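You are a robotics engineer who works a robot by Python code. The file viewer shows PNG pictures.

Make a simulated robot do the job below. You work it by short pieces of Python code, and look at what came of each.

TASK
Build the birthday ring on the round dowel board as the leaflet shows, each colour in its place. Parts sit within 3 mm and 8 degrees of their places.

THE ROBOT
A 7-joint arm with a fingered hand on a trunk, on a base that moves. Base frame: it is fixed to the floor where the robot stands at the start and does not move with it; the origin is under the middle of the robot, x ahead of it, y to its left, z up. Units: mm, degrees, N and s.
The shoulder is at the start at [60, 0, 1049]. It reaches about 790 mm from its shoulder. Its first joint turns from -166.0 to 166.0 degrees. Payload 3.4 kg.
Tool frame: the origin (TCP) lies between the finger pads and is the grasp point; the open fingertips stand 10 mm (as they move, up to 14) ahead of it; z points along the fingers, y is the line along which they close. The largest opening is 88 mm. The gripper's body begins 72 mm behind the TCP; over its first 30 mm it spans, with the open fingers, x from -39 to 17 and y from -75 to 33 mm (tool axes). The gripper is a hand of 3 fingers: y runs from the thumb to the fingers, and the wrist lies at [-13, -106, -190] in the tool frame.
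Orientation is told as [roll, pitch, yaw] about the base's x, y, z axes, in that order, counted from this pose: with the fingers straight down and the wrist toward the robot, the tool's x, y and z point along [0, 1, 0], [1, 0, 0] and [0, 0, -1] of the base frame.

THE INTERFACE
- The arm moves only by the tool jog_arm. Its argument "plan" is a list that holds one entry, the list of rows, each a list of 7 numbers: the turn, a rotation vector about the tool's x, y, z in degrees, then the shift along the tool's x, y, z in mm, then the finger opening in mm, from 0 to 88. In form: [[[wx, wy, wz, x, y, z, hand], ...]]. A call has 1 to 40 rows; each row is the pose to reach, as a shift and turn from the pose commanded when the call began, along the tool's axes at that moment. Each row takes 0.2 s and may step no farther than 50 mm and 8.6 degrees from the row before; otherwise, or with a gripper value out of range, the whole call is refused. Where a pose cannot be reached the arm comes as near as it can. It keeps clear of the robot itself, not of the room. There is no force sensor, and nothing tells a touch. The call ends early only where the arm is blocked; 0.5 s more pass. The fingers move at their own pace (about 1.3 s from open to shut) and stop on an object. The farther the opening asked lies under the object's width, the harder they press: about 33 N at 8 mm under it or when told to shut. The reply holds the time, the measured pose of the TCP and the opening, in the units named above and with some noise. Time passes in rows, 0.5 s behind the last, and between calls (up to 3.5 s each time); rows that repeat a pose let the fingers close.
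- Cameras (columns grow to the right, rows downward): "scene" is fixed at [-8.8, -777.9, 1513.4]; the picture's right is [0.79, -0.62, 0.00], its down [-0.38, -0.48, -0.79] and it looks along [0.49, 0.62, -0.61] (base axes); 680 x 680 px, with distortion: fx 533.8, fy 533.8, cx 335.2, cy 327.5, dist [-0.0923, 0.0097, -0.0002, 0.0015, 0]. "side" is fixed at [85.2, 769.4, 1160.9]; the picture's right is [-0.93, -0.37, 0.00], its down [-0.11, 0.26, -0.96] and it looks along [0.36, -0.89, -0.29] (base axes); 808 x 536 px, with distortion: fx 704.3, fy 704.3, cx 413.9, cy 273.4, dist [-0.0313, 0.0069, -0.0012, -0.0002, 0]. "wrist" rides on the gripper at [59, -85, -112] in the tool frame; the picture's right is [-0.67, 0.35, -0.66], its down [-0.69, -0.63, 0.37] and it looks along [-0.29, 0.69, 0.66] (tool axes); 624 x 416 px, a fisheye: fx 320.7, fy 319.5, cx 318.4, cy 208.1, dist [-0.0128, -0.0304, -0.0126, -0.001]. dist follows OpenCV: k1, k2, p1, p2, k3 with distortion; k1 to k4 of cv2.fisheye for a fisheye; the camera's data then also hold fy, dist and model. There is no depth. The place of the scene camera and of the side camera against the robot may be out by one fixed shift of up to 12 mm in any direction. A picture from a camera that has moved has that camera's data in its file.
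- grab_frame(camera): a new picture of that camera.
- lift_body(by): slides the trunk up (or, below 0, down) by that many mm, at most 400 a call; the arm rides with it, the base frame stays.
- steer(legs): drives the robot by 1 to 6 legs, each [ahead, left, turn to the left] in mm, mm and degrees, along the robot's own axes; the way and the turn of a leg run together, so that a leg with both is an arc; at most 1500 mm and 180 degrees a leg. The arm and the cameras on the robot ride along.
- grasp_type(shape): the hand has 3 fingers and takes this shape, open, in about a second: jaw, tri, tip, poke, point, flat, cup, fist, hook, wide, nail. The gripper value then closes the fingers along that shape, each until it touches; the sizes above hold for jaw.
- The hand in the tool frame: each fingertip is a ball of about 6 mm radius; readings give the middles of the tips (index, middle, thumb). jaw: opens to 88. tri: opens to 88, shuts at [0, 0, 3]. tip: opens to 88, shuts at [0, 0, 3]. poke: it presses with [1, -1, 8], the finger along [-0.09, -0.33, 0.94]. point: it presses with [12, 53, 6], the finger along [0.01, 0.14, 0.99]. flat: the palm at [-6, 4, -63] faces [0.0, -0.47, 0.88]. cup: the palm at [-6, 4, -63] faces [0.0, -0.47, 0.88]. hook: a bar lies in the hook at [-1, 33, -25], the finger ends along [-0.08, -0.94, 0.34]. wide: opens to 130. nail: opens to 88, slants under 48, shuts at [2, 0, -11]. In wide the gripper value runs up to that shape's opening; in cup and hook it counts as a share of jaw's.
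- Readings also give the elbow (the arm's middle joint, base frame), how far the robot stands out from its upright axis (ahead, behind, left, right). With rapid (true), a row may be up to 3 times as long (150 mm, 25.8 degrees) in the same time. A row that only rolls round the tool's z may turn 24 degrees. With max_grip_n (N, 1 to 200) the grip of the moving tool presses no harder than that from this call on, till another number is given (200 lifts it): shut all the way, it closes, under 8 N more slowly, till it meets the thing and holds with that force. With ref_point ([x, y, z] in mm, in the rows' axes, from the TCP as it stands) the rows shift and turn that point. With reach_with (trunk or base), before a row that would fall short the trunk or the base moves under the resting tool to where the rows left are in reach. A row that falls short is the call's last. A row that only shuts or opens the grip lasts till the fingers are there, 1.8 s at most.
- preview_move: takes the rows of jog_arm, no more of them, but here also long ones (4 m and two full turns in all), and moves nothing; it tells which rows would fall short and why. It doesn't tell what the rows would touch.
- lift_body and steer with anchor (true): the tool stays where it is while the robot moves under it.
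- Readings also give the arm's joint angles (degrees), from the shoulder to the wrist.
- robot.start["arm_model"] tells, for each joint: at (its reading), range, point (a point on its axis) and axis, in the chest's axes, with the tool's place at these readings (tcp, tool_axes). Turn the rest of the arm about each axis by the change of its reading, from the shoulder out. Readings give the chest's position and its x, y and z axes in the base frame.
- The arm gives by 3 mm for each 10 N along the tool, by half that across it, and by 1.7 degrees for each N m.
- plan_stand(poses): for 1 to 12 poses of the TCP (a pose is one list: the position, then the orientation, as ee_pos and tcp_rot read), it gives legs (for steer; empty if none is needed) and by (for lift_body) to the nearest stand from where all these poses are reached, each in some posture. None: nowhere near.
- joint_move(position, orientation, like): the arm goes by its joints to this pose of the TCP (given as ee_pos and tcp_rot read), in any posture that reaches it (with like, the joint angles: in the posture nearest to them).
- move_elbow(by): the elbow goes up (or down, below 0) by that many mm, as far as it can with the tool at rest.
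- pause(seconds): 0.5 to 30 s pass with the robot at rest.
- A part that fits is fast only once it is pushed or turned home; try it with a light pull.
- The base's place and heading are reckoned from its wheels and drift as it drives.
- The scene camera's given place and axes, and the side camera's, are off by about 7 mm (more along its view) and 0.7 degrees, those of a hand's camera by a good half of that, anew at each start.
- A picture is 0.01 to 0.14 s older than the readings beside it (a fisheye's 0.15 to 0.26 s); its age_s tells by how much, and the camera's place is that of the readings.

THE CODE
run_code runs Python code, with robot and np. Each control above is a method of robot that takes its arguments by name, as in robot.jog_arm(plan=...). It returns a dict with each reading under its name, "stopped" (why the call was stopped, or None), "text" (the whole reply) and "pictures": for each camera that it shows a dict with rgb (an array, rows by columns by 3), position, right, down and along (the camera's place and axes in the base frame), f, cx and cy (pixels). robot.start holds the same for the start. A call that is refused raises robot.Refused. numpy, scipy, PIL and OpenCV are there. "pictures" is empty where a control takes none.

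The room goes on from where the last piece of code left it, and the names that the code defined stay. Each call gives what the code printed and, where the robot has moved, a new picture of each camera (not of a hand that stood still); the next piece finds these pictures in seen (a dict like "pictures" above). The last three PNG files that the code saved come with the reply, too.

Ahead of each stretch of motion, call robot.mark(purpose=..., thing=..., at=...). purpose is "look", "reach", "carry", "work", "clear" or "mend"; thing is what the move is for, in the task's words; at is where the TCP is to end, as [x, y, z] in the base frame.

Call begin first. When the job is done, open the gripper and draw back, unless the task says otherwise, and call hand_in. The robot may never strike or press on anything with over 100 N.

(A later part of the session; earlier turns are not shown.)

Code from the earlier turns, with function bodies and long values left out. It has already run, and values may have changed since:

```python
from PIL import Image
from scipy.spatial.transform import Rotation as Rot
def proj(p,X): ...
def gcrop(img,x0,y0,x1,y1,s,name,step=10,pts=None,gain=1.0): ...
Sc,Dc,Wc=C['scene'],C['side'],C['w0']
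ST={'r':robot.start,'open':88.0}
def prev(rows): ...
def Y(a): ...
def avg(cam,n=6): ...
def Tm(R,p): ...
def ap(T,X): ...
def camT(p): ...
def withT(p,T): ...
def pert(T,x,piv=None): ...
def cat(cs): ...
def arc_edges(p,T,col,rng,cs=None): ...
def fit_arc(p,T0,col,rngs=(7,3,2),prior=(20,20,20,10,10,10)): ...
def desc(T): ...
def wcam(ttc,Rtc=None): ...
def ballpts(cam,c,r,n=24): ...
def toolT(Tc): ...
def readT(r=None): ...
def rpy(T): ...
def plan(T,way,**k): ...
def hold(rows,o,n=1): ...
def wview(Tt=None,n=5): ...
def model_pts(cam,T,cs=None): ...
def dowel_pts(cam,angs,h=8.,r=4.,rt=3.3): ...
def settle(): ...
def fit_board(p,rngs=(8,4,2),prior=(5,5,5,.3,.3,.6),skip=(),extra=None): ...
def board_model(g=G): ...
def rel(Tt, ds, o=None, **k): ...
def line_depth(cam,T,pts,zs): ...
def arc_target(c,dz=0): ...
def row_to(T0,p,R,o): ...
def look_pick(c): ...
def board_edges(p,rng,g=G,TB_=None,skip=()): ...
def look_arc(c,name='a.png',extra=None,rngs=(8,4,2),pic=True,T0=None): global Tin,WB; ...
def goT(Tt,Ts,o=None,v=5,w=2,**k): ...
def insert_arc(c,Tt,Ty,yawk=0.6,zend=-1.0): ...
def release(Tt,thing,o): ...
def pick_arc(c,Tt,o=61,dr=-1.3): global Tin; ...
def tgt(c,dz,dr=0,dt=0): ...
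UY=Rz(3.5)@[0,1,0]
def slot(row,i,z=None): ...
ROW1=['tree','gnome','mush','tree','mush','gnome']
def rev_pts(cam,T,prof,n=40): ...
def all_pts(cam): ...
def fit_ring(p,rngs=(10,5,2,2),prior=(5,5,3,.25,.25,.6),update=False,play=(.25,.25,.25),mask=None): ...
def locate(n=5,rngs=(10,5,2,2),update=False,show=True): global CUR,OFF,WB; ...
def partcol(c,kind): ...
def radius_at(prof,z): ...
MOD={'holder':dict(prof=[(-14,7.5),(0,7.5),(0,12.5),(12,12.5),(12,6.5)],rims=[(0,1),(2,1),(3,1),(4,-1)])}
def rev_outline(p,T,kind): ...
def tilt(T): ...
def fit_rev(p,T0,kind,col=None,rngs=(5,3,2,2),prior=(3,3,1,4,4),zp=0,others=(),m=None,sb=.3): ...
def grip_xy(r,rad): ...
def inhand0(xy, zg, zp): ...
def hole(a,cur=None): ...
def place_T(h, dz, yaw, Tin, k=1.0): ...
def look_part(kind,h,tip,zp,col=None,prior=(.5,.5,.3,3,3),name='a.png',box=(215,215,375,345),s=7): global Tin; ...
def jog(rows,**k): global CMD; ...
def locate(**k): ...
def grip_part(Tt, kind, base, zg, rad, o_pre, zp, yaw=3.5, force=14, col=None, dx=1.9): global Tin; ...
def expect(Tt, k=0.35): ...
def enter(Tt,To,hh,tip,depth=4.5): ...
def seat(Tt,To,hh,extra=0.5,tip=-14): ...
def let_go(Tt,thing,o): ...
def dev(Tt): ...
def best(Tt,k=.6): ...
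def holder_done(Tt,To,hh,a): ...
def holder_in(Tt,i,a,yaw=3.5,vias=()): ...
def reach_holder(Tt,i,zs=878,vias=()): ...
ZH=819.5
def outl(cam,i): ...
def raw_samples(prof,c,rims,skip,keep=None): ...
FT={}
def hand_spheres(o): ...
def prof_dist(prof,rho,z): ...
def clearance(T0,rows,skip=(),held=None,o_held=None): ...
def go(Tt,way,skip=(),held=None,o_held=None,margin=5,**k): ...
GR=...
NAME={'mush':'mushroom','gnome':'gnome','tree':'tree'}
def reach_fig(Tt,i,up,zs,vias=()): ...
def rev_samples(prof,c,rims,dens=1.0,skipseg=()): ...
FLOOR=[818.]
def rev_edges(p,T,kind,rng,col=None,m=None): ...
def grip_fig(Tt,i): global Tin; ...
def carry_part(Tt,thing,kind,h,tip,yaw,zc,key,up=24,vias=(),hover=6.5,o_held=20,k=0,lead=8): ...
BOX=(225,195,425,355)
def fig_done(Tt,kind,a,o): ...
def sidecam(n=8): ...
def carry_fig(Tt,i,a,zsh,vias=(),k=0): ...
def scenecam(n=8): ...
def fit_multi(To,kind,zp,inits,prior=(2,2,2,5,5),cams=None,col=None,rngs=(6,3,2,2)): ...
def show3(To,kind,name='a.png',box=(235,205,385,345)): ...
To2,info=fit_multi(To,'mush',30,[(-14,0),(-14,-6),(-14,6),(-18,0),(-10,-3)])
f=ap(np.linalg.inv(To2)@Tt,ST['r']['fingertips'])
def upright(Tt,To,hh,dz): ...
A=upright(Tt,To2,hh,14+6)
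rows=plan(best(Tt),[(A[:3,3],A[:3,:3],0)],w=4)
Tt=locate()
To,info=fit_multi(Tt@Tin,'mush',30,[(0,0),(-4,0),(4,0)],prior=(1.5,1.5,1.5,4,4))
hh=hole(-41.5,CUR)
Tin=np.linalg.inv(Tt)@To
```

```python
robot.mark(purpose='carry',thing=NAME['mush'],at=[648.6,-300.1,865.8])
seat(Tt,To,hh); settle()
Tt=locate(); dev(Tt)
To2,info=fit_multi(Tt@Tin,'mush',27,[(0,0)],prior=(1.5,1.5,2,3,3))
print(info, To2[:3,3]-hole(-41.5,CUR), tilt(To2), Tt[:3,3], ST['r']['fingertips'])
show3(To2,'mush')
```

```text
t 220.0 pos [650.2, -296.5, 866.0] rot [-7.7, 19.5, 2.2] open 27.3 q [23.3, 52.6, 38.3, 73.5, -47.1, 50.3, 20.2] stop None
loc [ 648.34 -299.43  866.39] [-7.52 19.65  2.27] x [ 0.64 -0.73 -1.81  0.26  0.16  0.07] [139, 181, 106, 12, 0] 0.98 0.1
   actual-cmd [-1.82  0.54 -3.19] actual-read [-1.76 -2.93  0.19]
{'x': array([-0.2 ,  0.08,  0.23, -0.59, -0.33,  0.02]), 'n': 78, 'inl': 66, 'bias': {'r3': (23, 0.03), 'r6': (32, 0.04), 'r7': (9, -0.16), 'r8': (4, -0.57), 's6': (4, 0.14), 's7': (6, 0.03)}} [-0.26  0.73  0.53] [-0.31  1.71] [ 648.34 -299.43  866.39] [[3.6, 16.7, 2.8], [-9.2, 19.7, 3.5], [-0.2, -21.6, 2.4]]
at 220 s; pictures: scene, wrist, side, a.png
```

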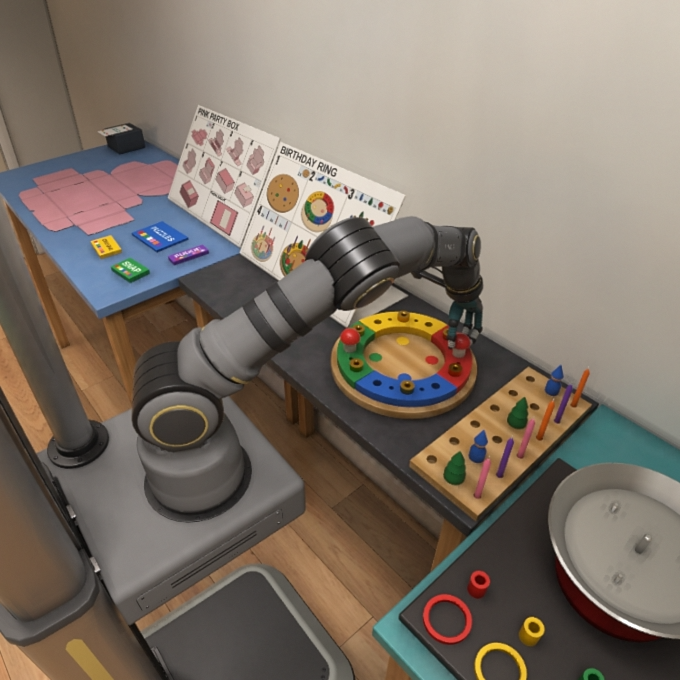

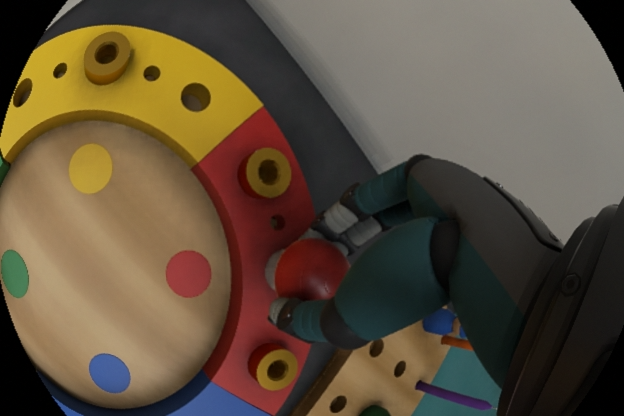

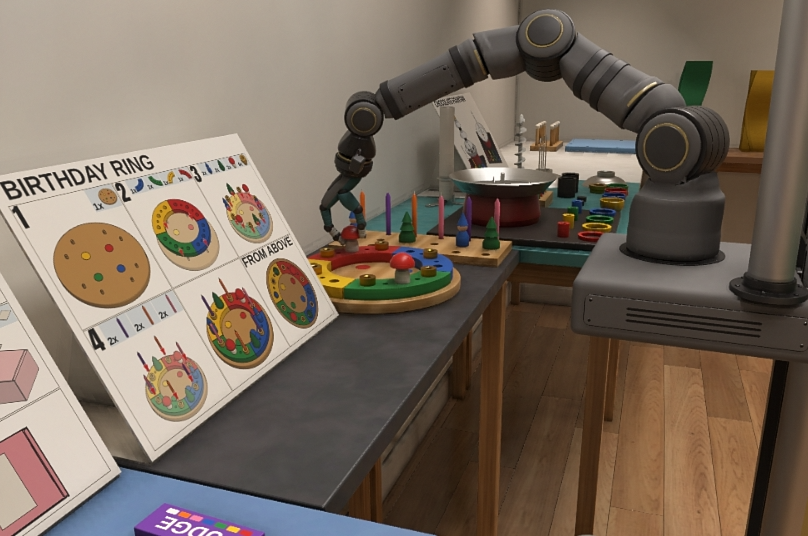

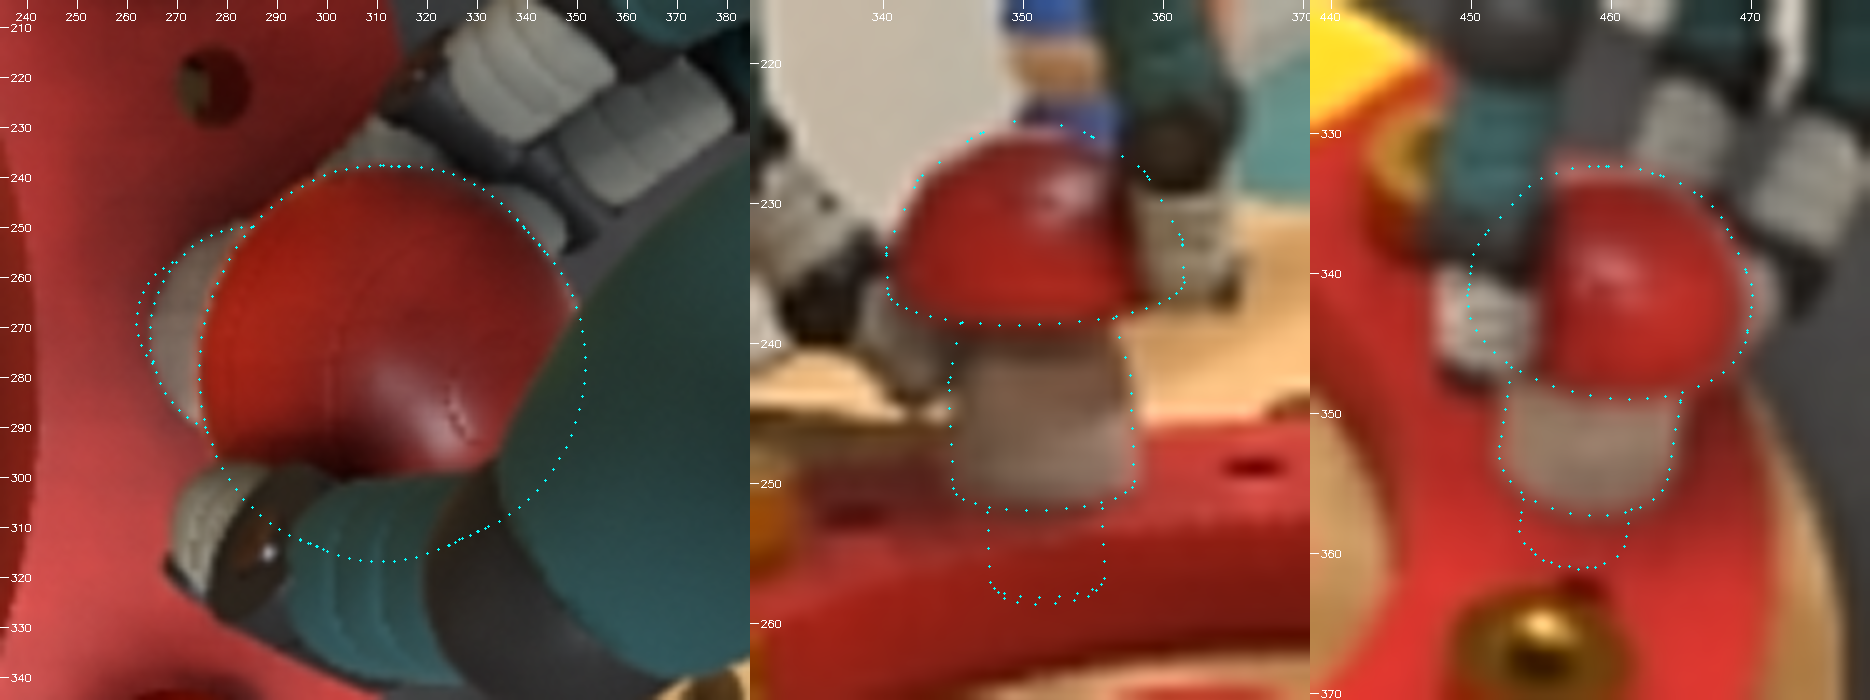

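```python
Tt=fig_done(Tt,'mush',-41.5,57)
print(Tt, FT[5][:3,3], FT[3][:3,3])
```

```text
t 221.9 pos [650.1, -296.4, 865.7] rot [-7.8, 19.5, 2.1] open 56.7 q [23.3, 52.7, 38.3, 73.5, -47.1, 50.3, 20.3] stop None
loc [ 648.31 -299.34  865.85] [-7.54 19.68  2.25] x [ 0.61 -0.74 -1.85  0.23  0.19  0.07] [139, 181, 105, 12, 0] 0.98 0.1
   actual-cmd [-1.85  0.64 -3.72] actual-read [-1.79 -2.94  0.15]
seated [-0.04  0.3  -1.27] [ 0.55 -0.63] 81 50
[[  -0.08    0.94   -0.33  648.24]
 [   0.99    0.04   -0.14 -299.72]
 [  -0.12   -0.34   -0.93  865.95]
 [   0.      0.      0.      1.  ]] [ 728.03 -467.39  819.5 ] [ 614.1  -475.18  819.5 ]
at 222 s; pictures: scene, wrist, side, c.png
```

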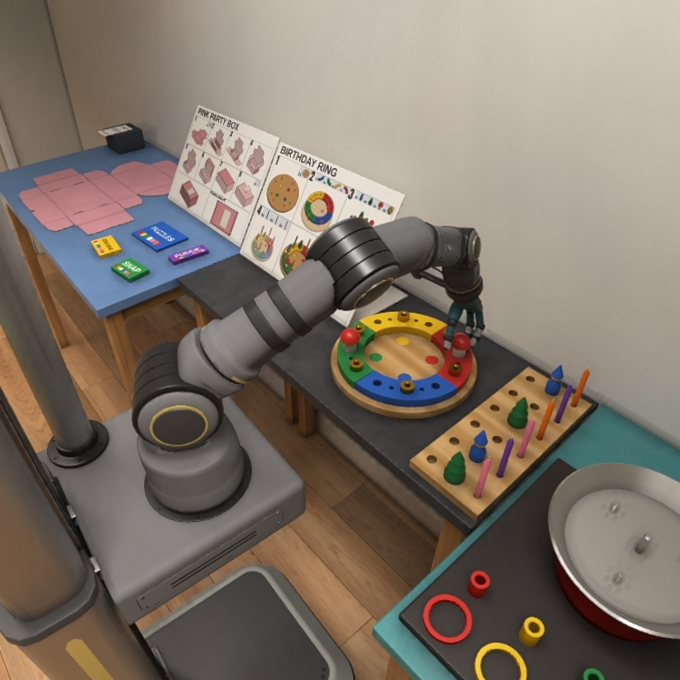

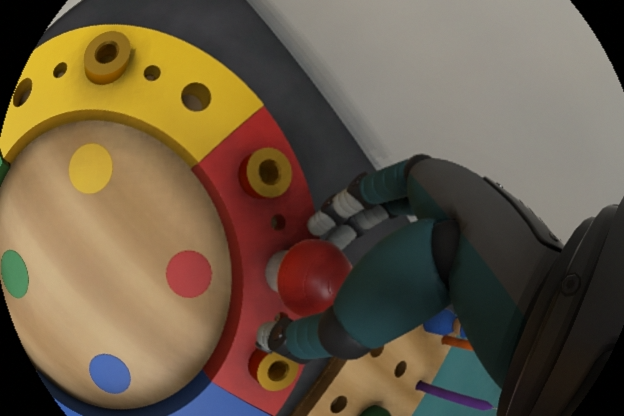

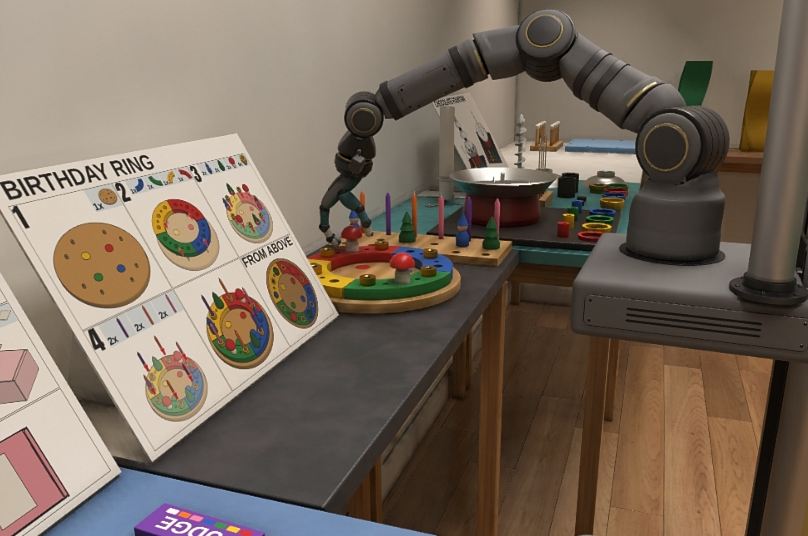

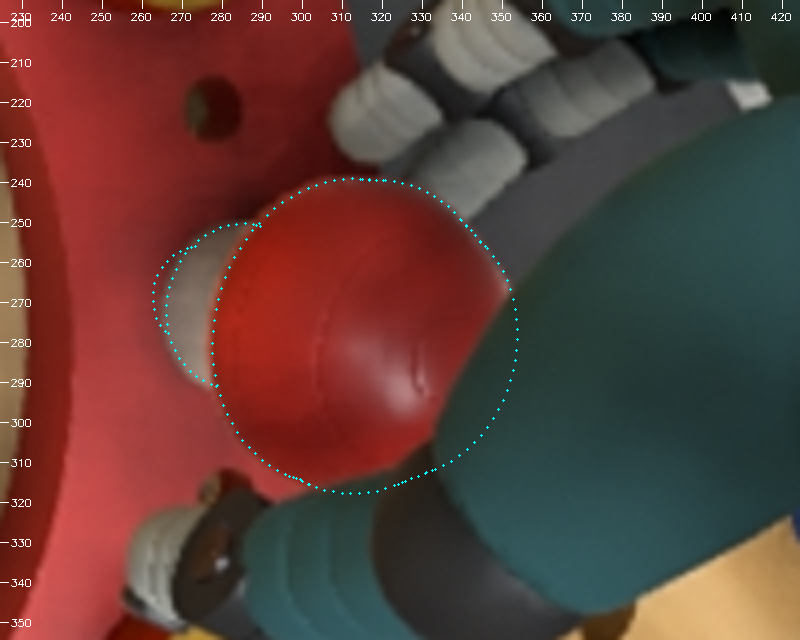

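```python
FLOOR[0]=818
def reach_fig2(Tt,i,up,zs,vias=(),dxy=(0,0),side=26):
    kind=ROW1[i]; gr=GR[kind]; b=FT[i][:3,3]; g=b+1.9*UY; p=Tt[:3,3]; Rg=Y(3.5); o=gr['o']; o0=ST['open']; q=np.array(vias[0]) if vias else g
    robot.mark(purpose='reach',thing=NAME[kind],at=[float(g[0]),float(g[1]),ZH+gr['zg']])
    zh=ZH+gr['hover']; last=np.array(vias[-1]) if vias else p; v=(last[:2]-g[:2]); v/=np.linalg.norm(v)
    Rm=Tt[:3,:3]@Rot.from_rotvec(.3*Rot.from_matrix(Tt[:3,:3].T@Rg).as_rotvec()).as_matrix()
    go(Tt,[(p+[*dxy,up],Tt[:3,:3],o0,16),(np.r_[p[:2]*.85+q[:2]*.15,max(zs,p[2]+up+4)],Rm,o0)]+[(v_,Rg,o) for v_ in vias]+[(np.r_[g[:2]+side*v,max(zs-10,zh+10)],Rg,o),(np.r_[g[:2],zh+12],Rg,o,18),(np.r_[g[:2],zh],Rg,o,10)],margin=3)
    FLOOR[0]=818
    settle(); Tt=locate(); dev(Tt)
    T,info=fit_rev(WB,FT[i],kind,prior=(1.5,1.5,.2,1,1),rngs=(4,2,2)); print(info); FT[i]=T
    gcrop(WB['rgb'],215,195,415,365,5,'a.png',gain=1.5,pts=rev_outline(WB,T,kind))
    return Tt
Tt=reach_fig2(Tt,5,40,910,dxy=(2,0),side=14)
```

```text
clear [(6.4, ('P', -41.5)), (7.3, ('F', 5)), (17.1, 'wall')] 12
t 224.6 pos [729.1, -464.6, 851.1] rot [-0.1, -0.1, 3.6] open 38.7 q [41.7, 70.7, 47.8, 52.5, -40.5, 35.8, -10.7] stop None
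loc [ 726.22 -466.77  854.37] [-0.09 -0.12  3.63] x [-0.38 -0.17  1.27  0.01 -0.02  0.03] [35, 0, 12, 0, 0] 0.96 0.09
   actual-cmd [-3.31 -0.83 -3.44] actual-read [-2.78 -2.37  3.27]
{'x': array([ 0.66, -1.38,  0.02, -0.08, -0.34, -0.16]), 'n': 157, 'inl': 119, 'bias': {'r10': (7, -0.31), 'r3': (31, -0.02), 'r4': (18, 0.29), 'r9': (33, -0.02), 's3': (27, 0.18), 's4': (3, 0.33), 's9': (38, -0.22)}}
at 225 s; pictures: scene, wrist, side, a.png
```

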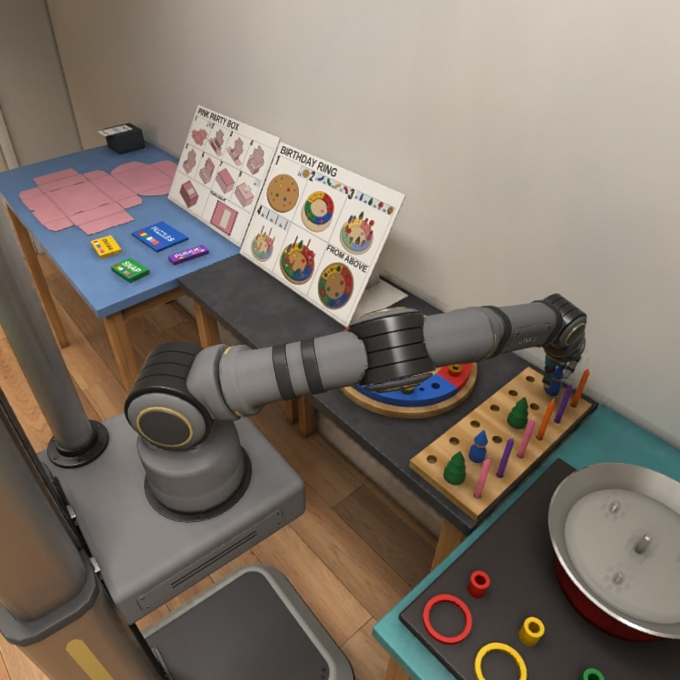

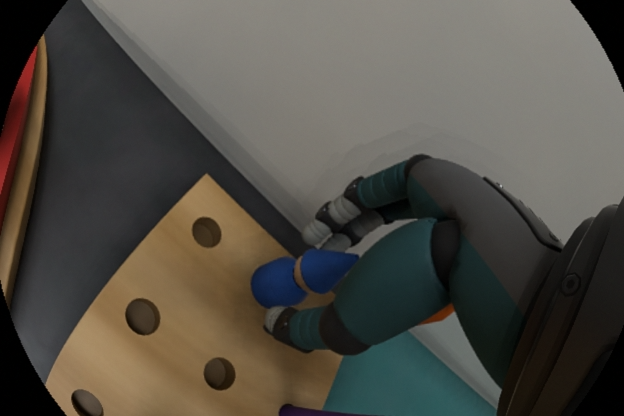

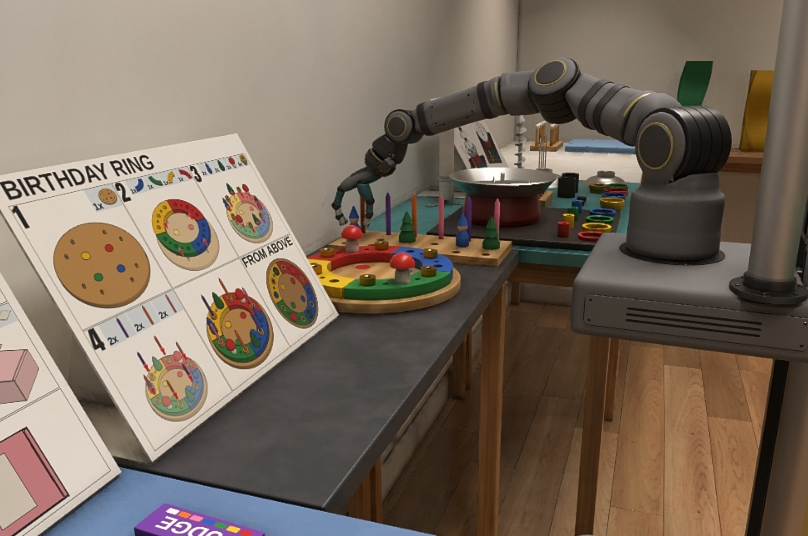

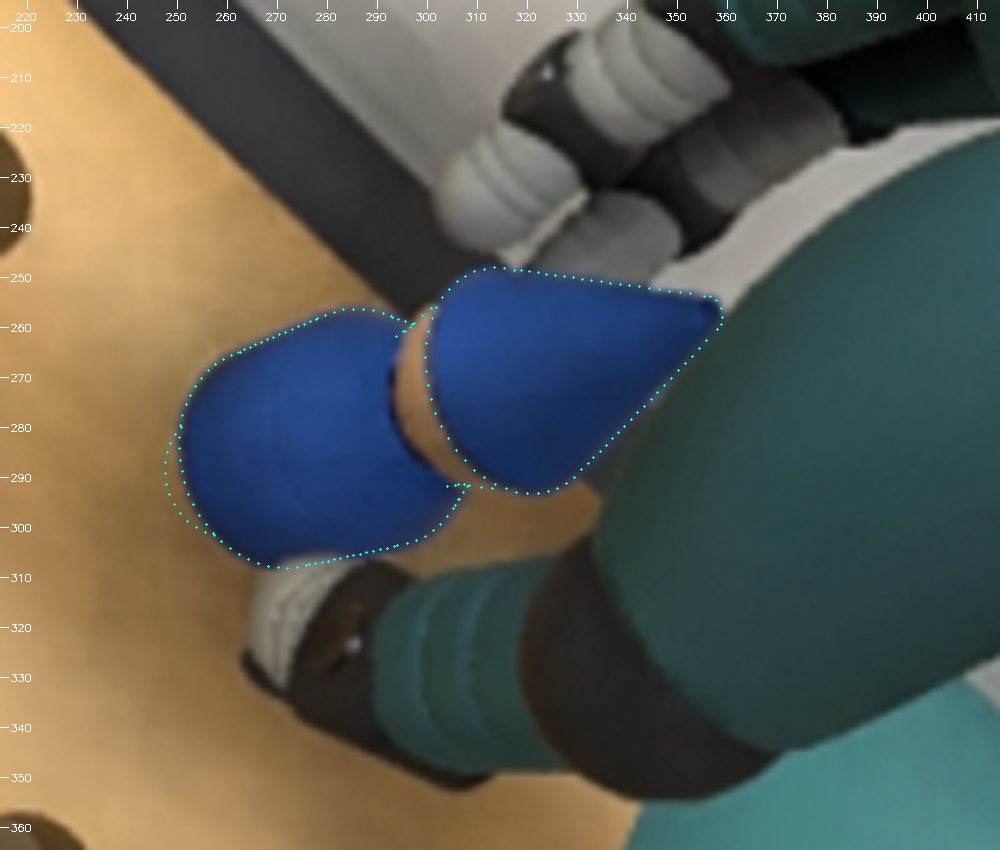

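```python
Tt=grip_fig(Tt,5)
```

```text
clear [(17.2, 'wall'), (21.9, ('C', 5)), (27.3, ('C', 4))]
t 227.6 pos [731.3, -463.1, 831.6] rot [-0.1, 0.2, 3.2] open 19.7 q [40.5, 73.3, 46.6, 50.7, -40.7, 34.3, -10.7] stop None
loc [ 729.91 -465.87  832.06] [-0.14  0.21  3.17] x [ 1.01 -0.57 -1.54 -0.04  0.01 -0.03] [24, 0, 0, 0, 0] 1.0 0.09
   actual-cmd [-1.19  0.27 -4.89] actual-read [-1.39 -2.77  0.46]
grip [[5.4, 12.7, 3.7], [-9.1, 14.4, 3.5], [-0.7, -18.5, 2.4]] [-1.85 -1.65] {'x': array([-0.95,  0.16, -0.2 ,  0.2 , -1.29,  0.14]), 'n': 78, 'inl': 72, 'bias': {'r3': (19, -0.03), 'r4': (8, -0.0), 'r9': (20, 0.01), 's3': (14, 0.08), 's4': (8, -0.32), 's9': (9, -0.32)}} in hand [-1.64 -2.59  1.77] vs base [-1.08  1.12 -0.22] tilt [-1.08 -0.05]
at 228 s; pictures: scene, wrist, side, a.png
```

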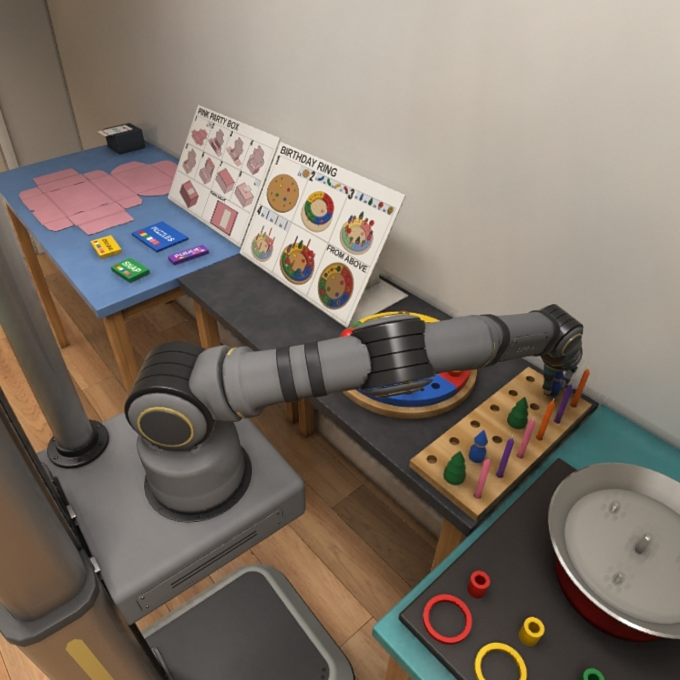

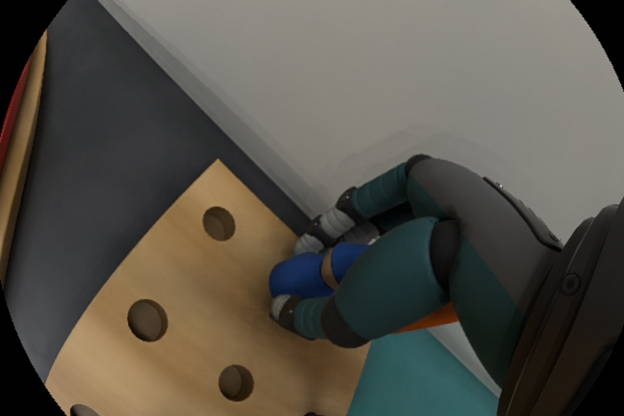

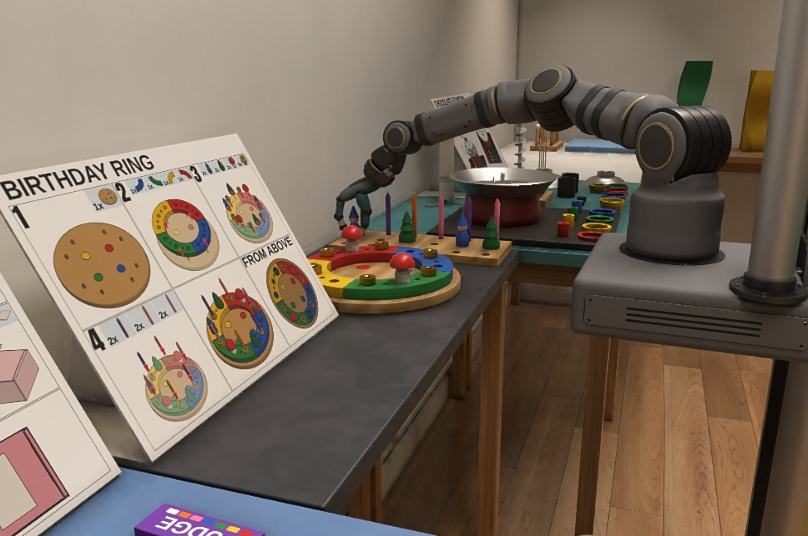

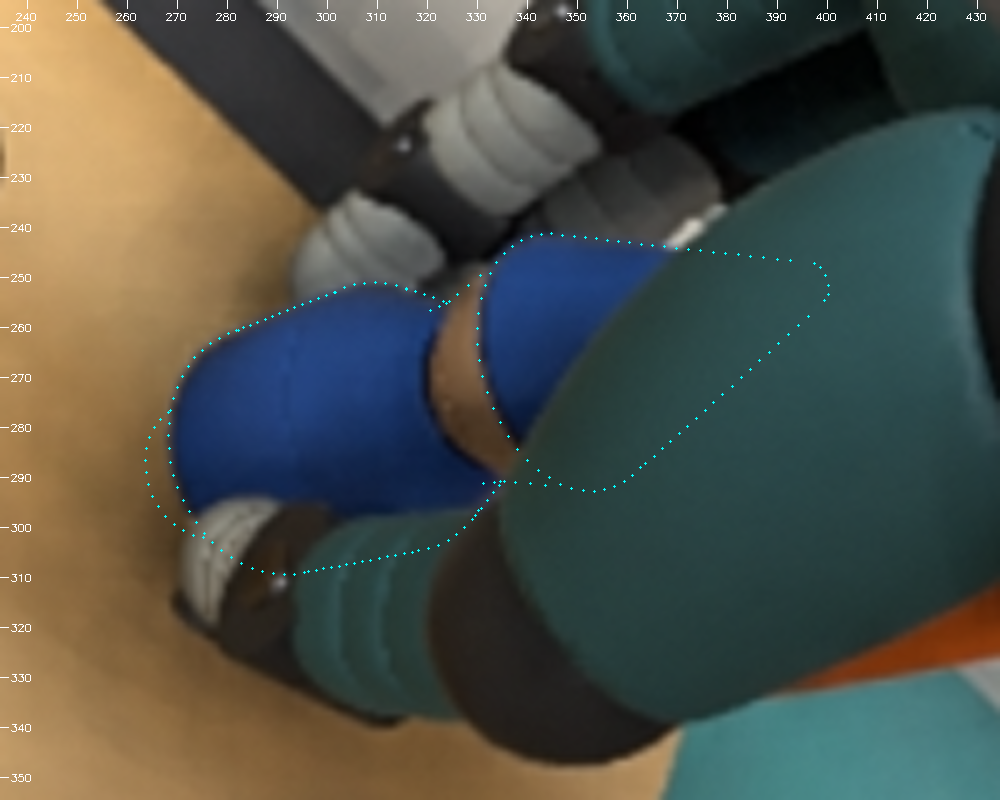

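```python
Tt,To,hh=carry_fig(Tt,5,78.5,880,vias=[(672,-330,909,3.5),(648,-270,909,3.5),(610,-176,880,3.5)])
```

```text
clear [(8.4, ('P', -41.5)), (19.9, 'wall'), (22.4, ('H', 48.5))] 16
t 232.0 pos [594.7, -127.8, 869.2] rot [-0.2, -0.1, 3.6] open 18.0 q [-6.1, 31.4, 17.3, 105.1, -68.0, 19.5, 75.9] stop None
loc [ 593.39 -130.64  871.52] [-0.15  0.09  3.68] x [-0.01  0.06  1.02 -0.06  0.18  0.08] [112, 54, 123, 0, 42] 0.88 0.17
   actual-cmd [-2.75 -0.26 -4.44] actual-read [-2.41 -2.14  3.02]
fit {'x': array([ 0.89, -0.29,  0.06, -1.79, -0.13,  0.17]), 'n': 82, 'inl': 75, 'bias': {'r1': (1, 0.42), 'r3': (18, -0.14), 'r4': (9, 0.11), 'r9': (21, 0.14), 's3': (14, 0.04), 's4': (9, -0.21), 's9': (10, -0.16)}}
tip-hole [-0.31 -1.52  6.04] shoulder-hole [-0.64 -1.1  20.03] tilt [-1.34  1.73] in hand [-1.98 -1.73  1.71]
at 233 s; pictures: scene, wrist, side, a.png
```

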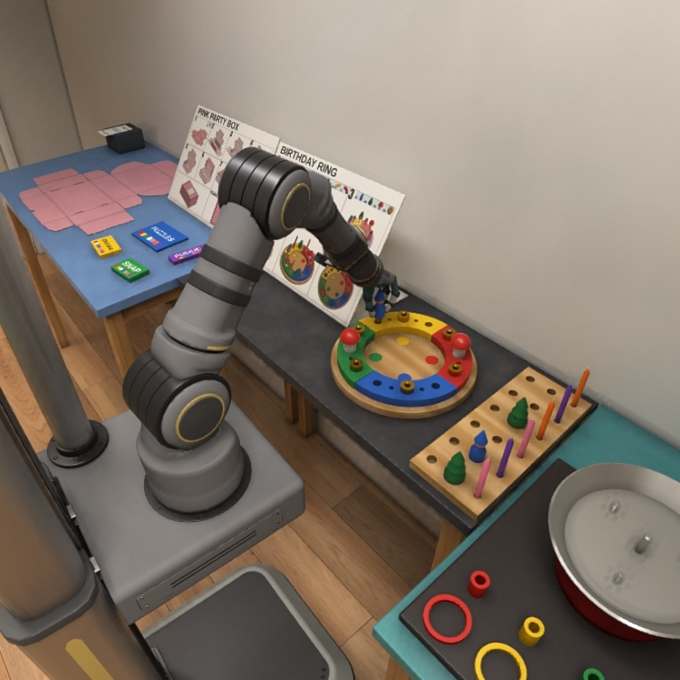

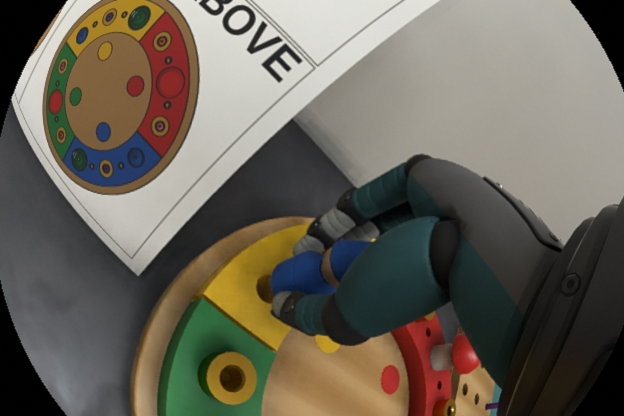

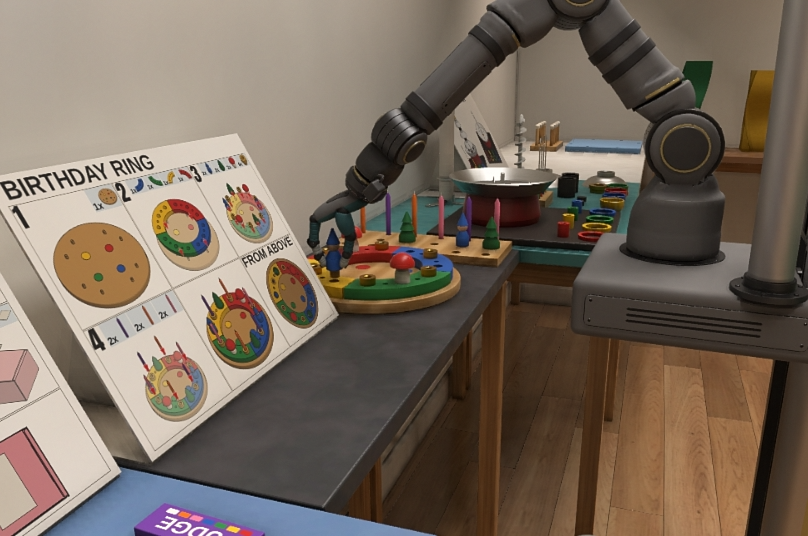

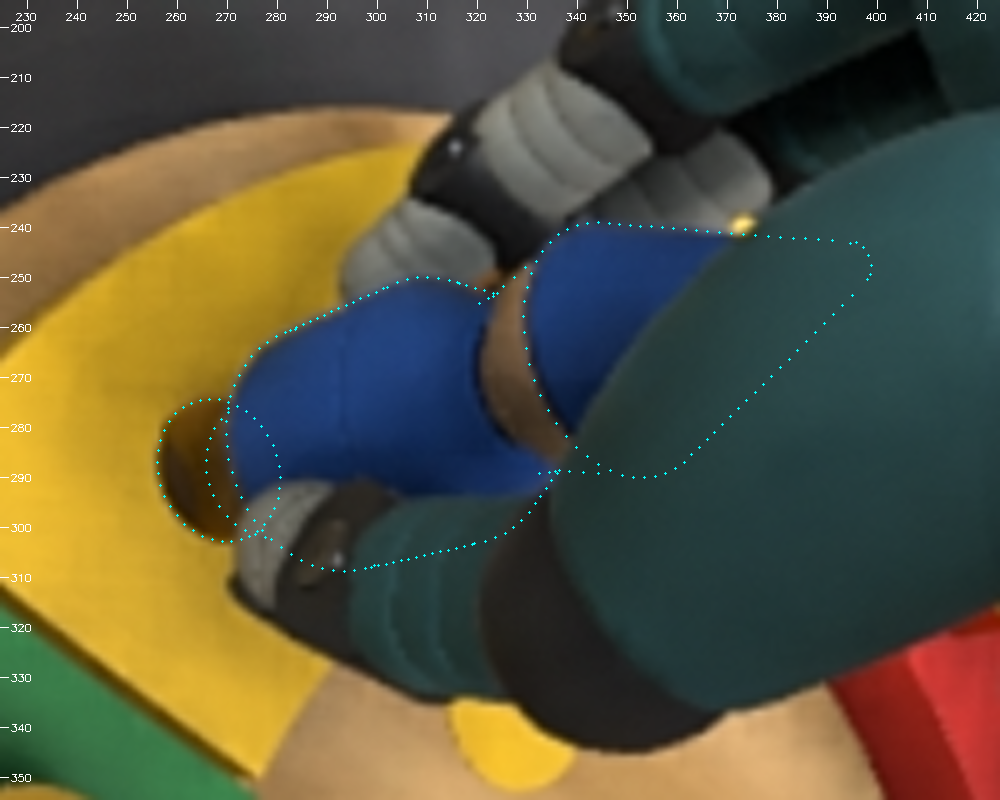

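```python
To2,info=fit_multi(To,'gnome',11,[(0,0)],prior=(1,1,.5,3,3))
print(info,'tip',ap(To2,[0,0,-14])[0]-hh,tilt(To2))
To=To2; Tin=np.linalg.inv(Tt)@To
enter(Tt,To,hh,-14,depth=4.5)
Tt,To,hh=look_part('gnome',78.5,-14,11,prior=(1,1,1,3,3),box=BOX,s=5); dev(Tt)
print(ST['r']['fingertips'])
show3(To,'gnome','b.png',box=(245,205,395,345))
```

```text
{'x': array([ 0.29, -0.18, -0.38, -0.08,  0.24,  0.14]), 'n': 81, 'inl': 77, 'bias': {'r1': (1, 0.47), 'r3': (17, -0.12), 'r4': (9, 0.1), 'r9': (21, 0.18), 's3': (14, 0.06), 's4': (9, -0.24), 's9': (10, -0.42)}} tip [-0.12 -1.73  5.66] [-1.1   1.81]
t 234.0 pos [596.9, -126.3, 860.8] rot [-0.2, -0.1, 3.6] open 17.9 q [-7.6, 32.7, 15.7, 104.6, -69.9, 18.9, 78.3] stop None
loc [ 594.5  -128.3   863.05] [-0.08  0.05  3.69] x [0.   0.3  0.15 0.11 0.16 0.09] [108, 41, 127, 0, 37] 0.87 0.15
   actual-cmd [-1.66  0.42 -2.49] actual-read [-2.4  -1.9   2.15]
fit {'x': array([ 0.01, -0.35, -0.04,  0.18,  0.08,  0.07]), 'n': 80, 'inl': 74, 'bias': {'r3': (18, -0.15), 'r4': (9, 0.22), 'r9': (20, 0.01), 's3': (14, 0.05), 's4': (9, 0.09), 's9': (10, -0.17)}}
tip-hole [ 0.92  0.43 -2.86] shoulder-hole [ 0.67  0.81 11.13] tilt [-1.04  1.56] in hand [-2.53 -1.46  2.12]
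[[5.4, 12.7, 3.7], [-9.4, 13.7, 3.4], [0.1, -17.9, 1.6]]
at 235 s; pictures: scene, wrist, side, a.png, b.png
```

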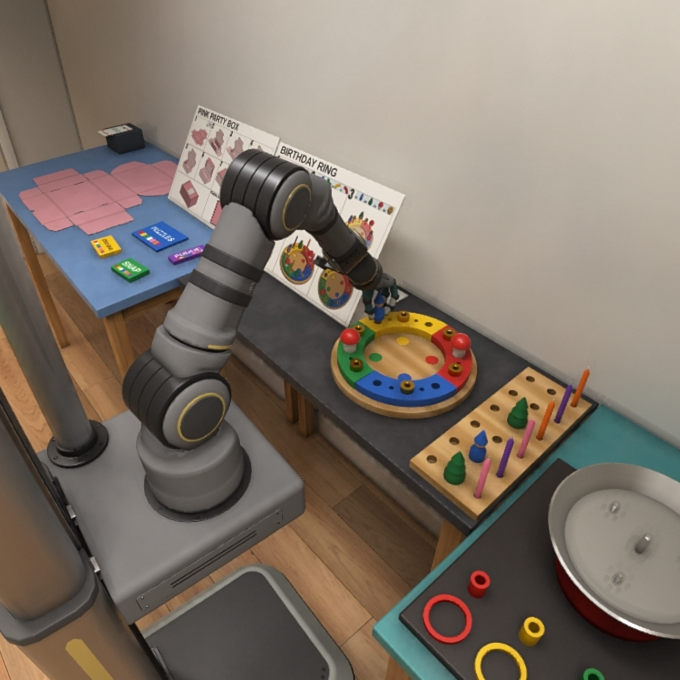

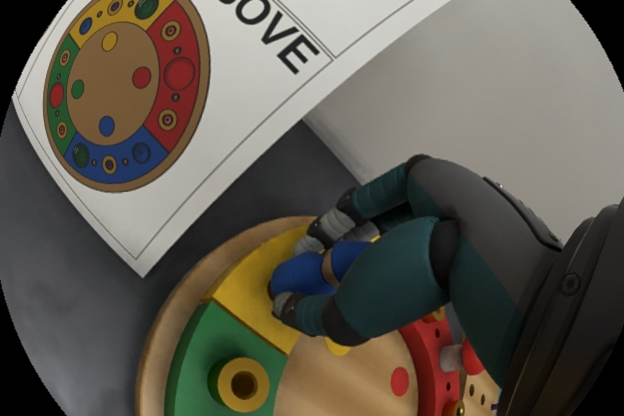

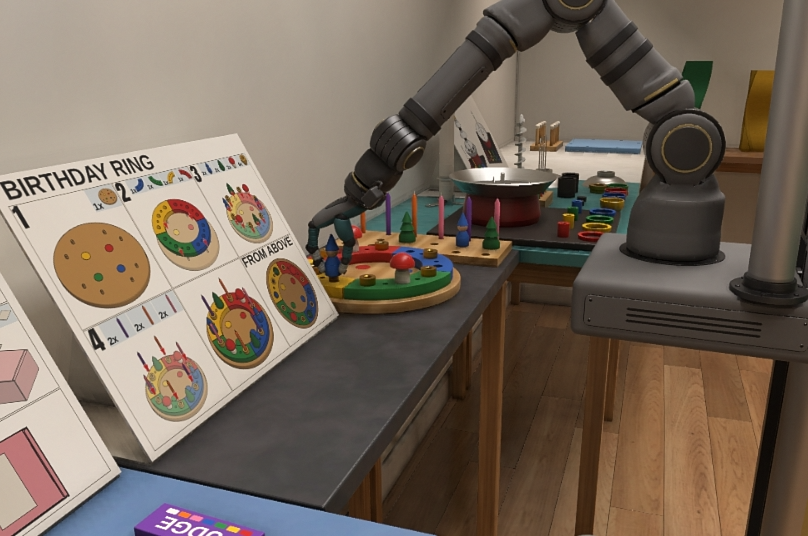

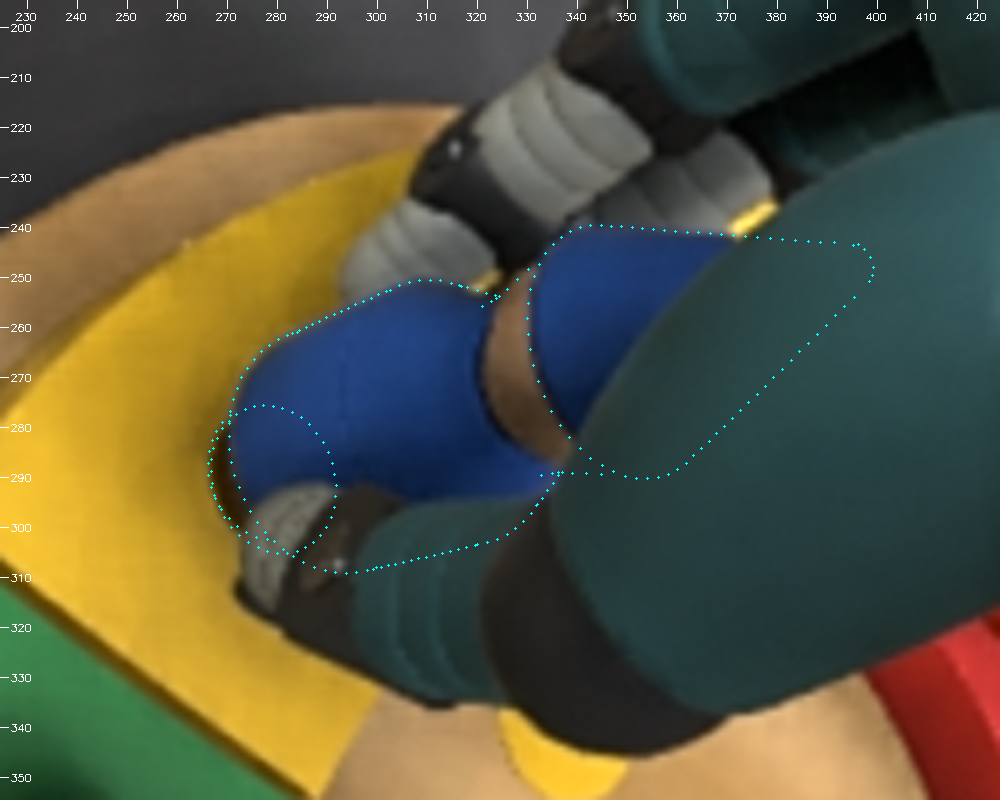

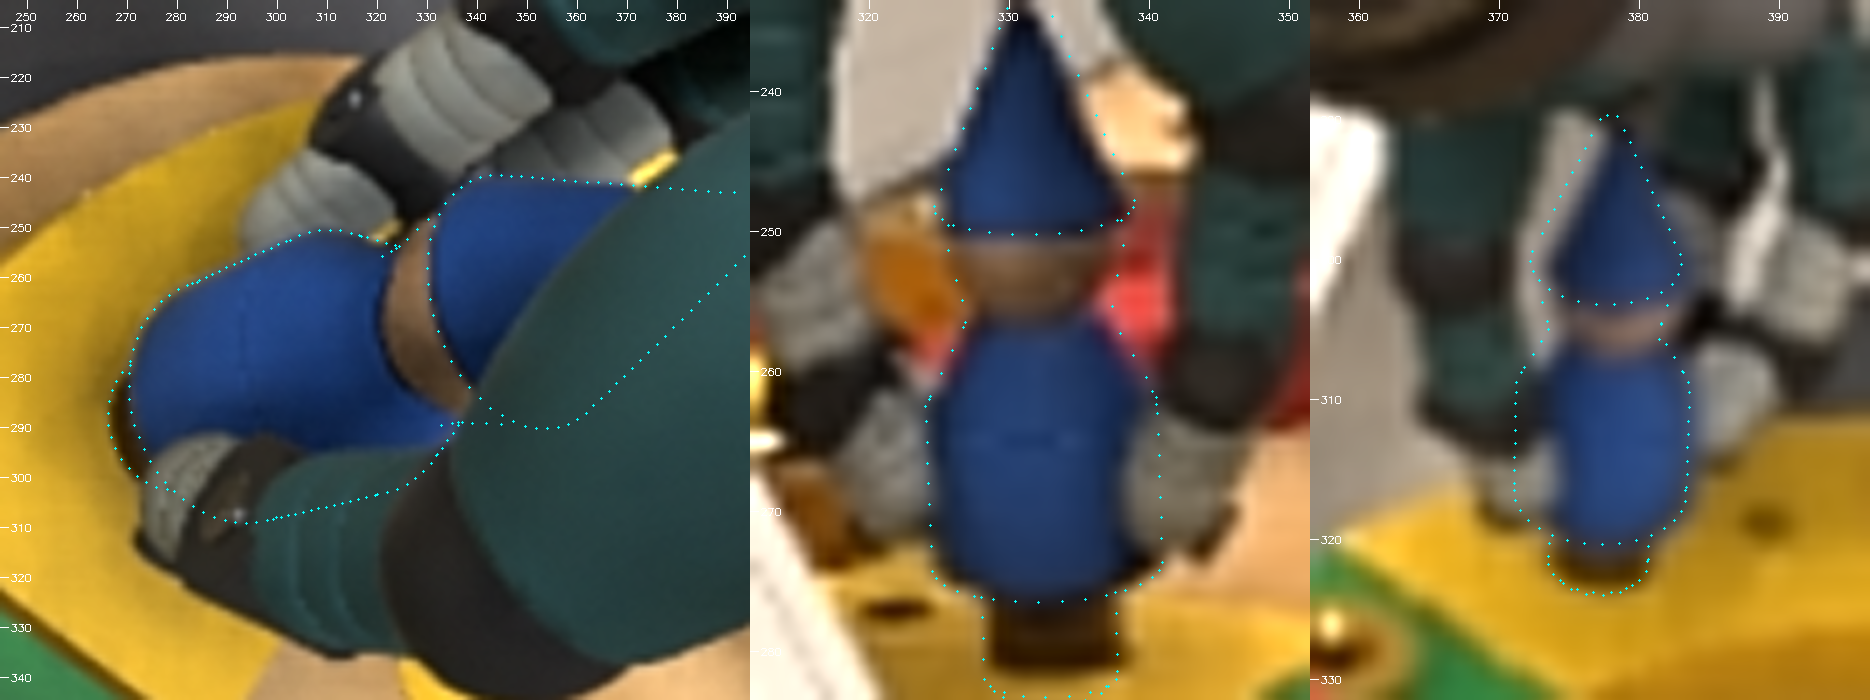

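```python
seat(Tt,To,hh); settle()
Tt,To,hh=look_part('gnome',78.5,-14,11,prior=(1,1,1.5,3,3),box=BOX,s=5,name=None)
print(ST['r']['fingertips'])
show3(To,'gnome','b.png',box=(245,205,395,345))
```

```text
t 235.6 pos [595.4, -126.7, 850.2] rot [-0.1, -0.1, 3.6] open 17.9 q [-9.6, 33.9, 13.4, 104.8, -73.0, 17.5, 82.1] stop None
loc [ 593.91 -128.43  852.46] [-0.09  0.38  3.72] x [ 0.81  0.47  0.16 -0.02  0.48  0.12] [103, 35, 128, 0, 29] 0.84 0.17
   actual-cmd [-1.64  0.78 -1.85] actual-read [-1.59 -1.73  2.16]
fit {'x': array([ 0.17, -0.11, -0.22,  0.66,  0.1 ,  0.09]), 'n': 75, 'inl': 71, 'bias': {'r3': (14, -0.06), 'r4': (9, -0.03), 'r9': (20, -0.0), 's3': (14, 0.09), 's4': (9, -0.23), 's9': (9, -0.11)}}
tip-hole [  5.92  -0.59 -13.67] shoulder-hole [ 5.77 -0.36  0.33] tilt [-0.62  0.93] in hand [-2.64 -1.3   2.35]
[[5.4, 12.7, 3.7], [-9.4, 13.7, 3.4], [0.1, -17.9, 1.6]]
at 236 s; pictures: scene, wrist, side, b.png
```

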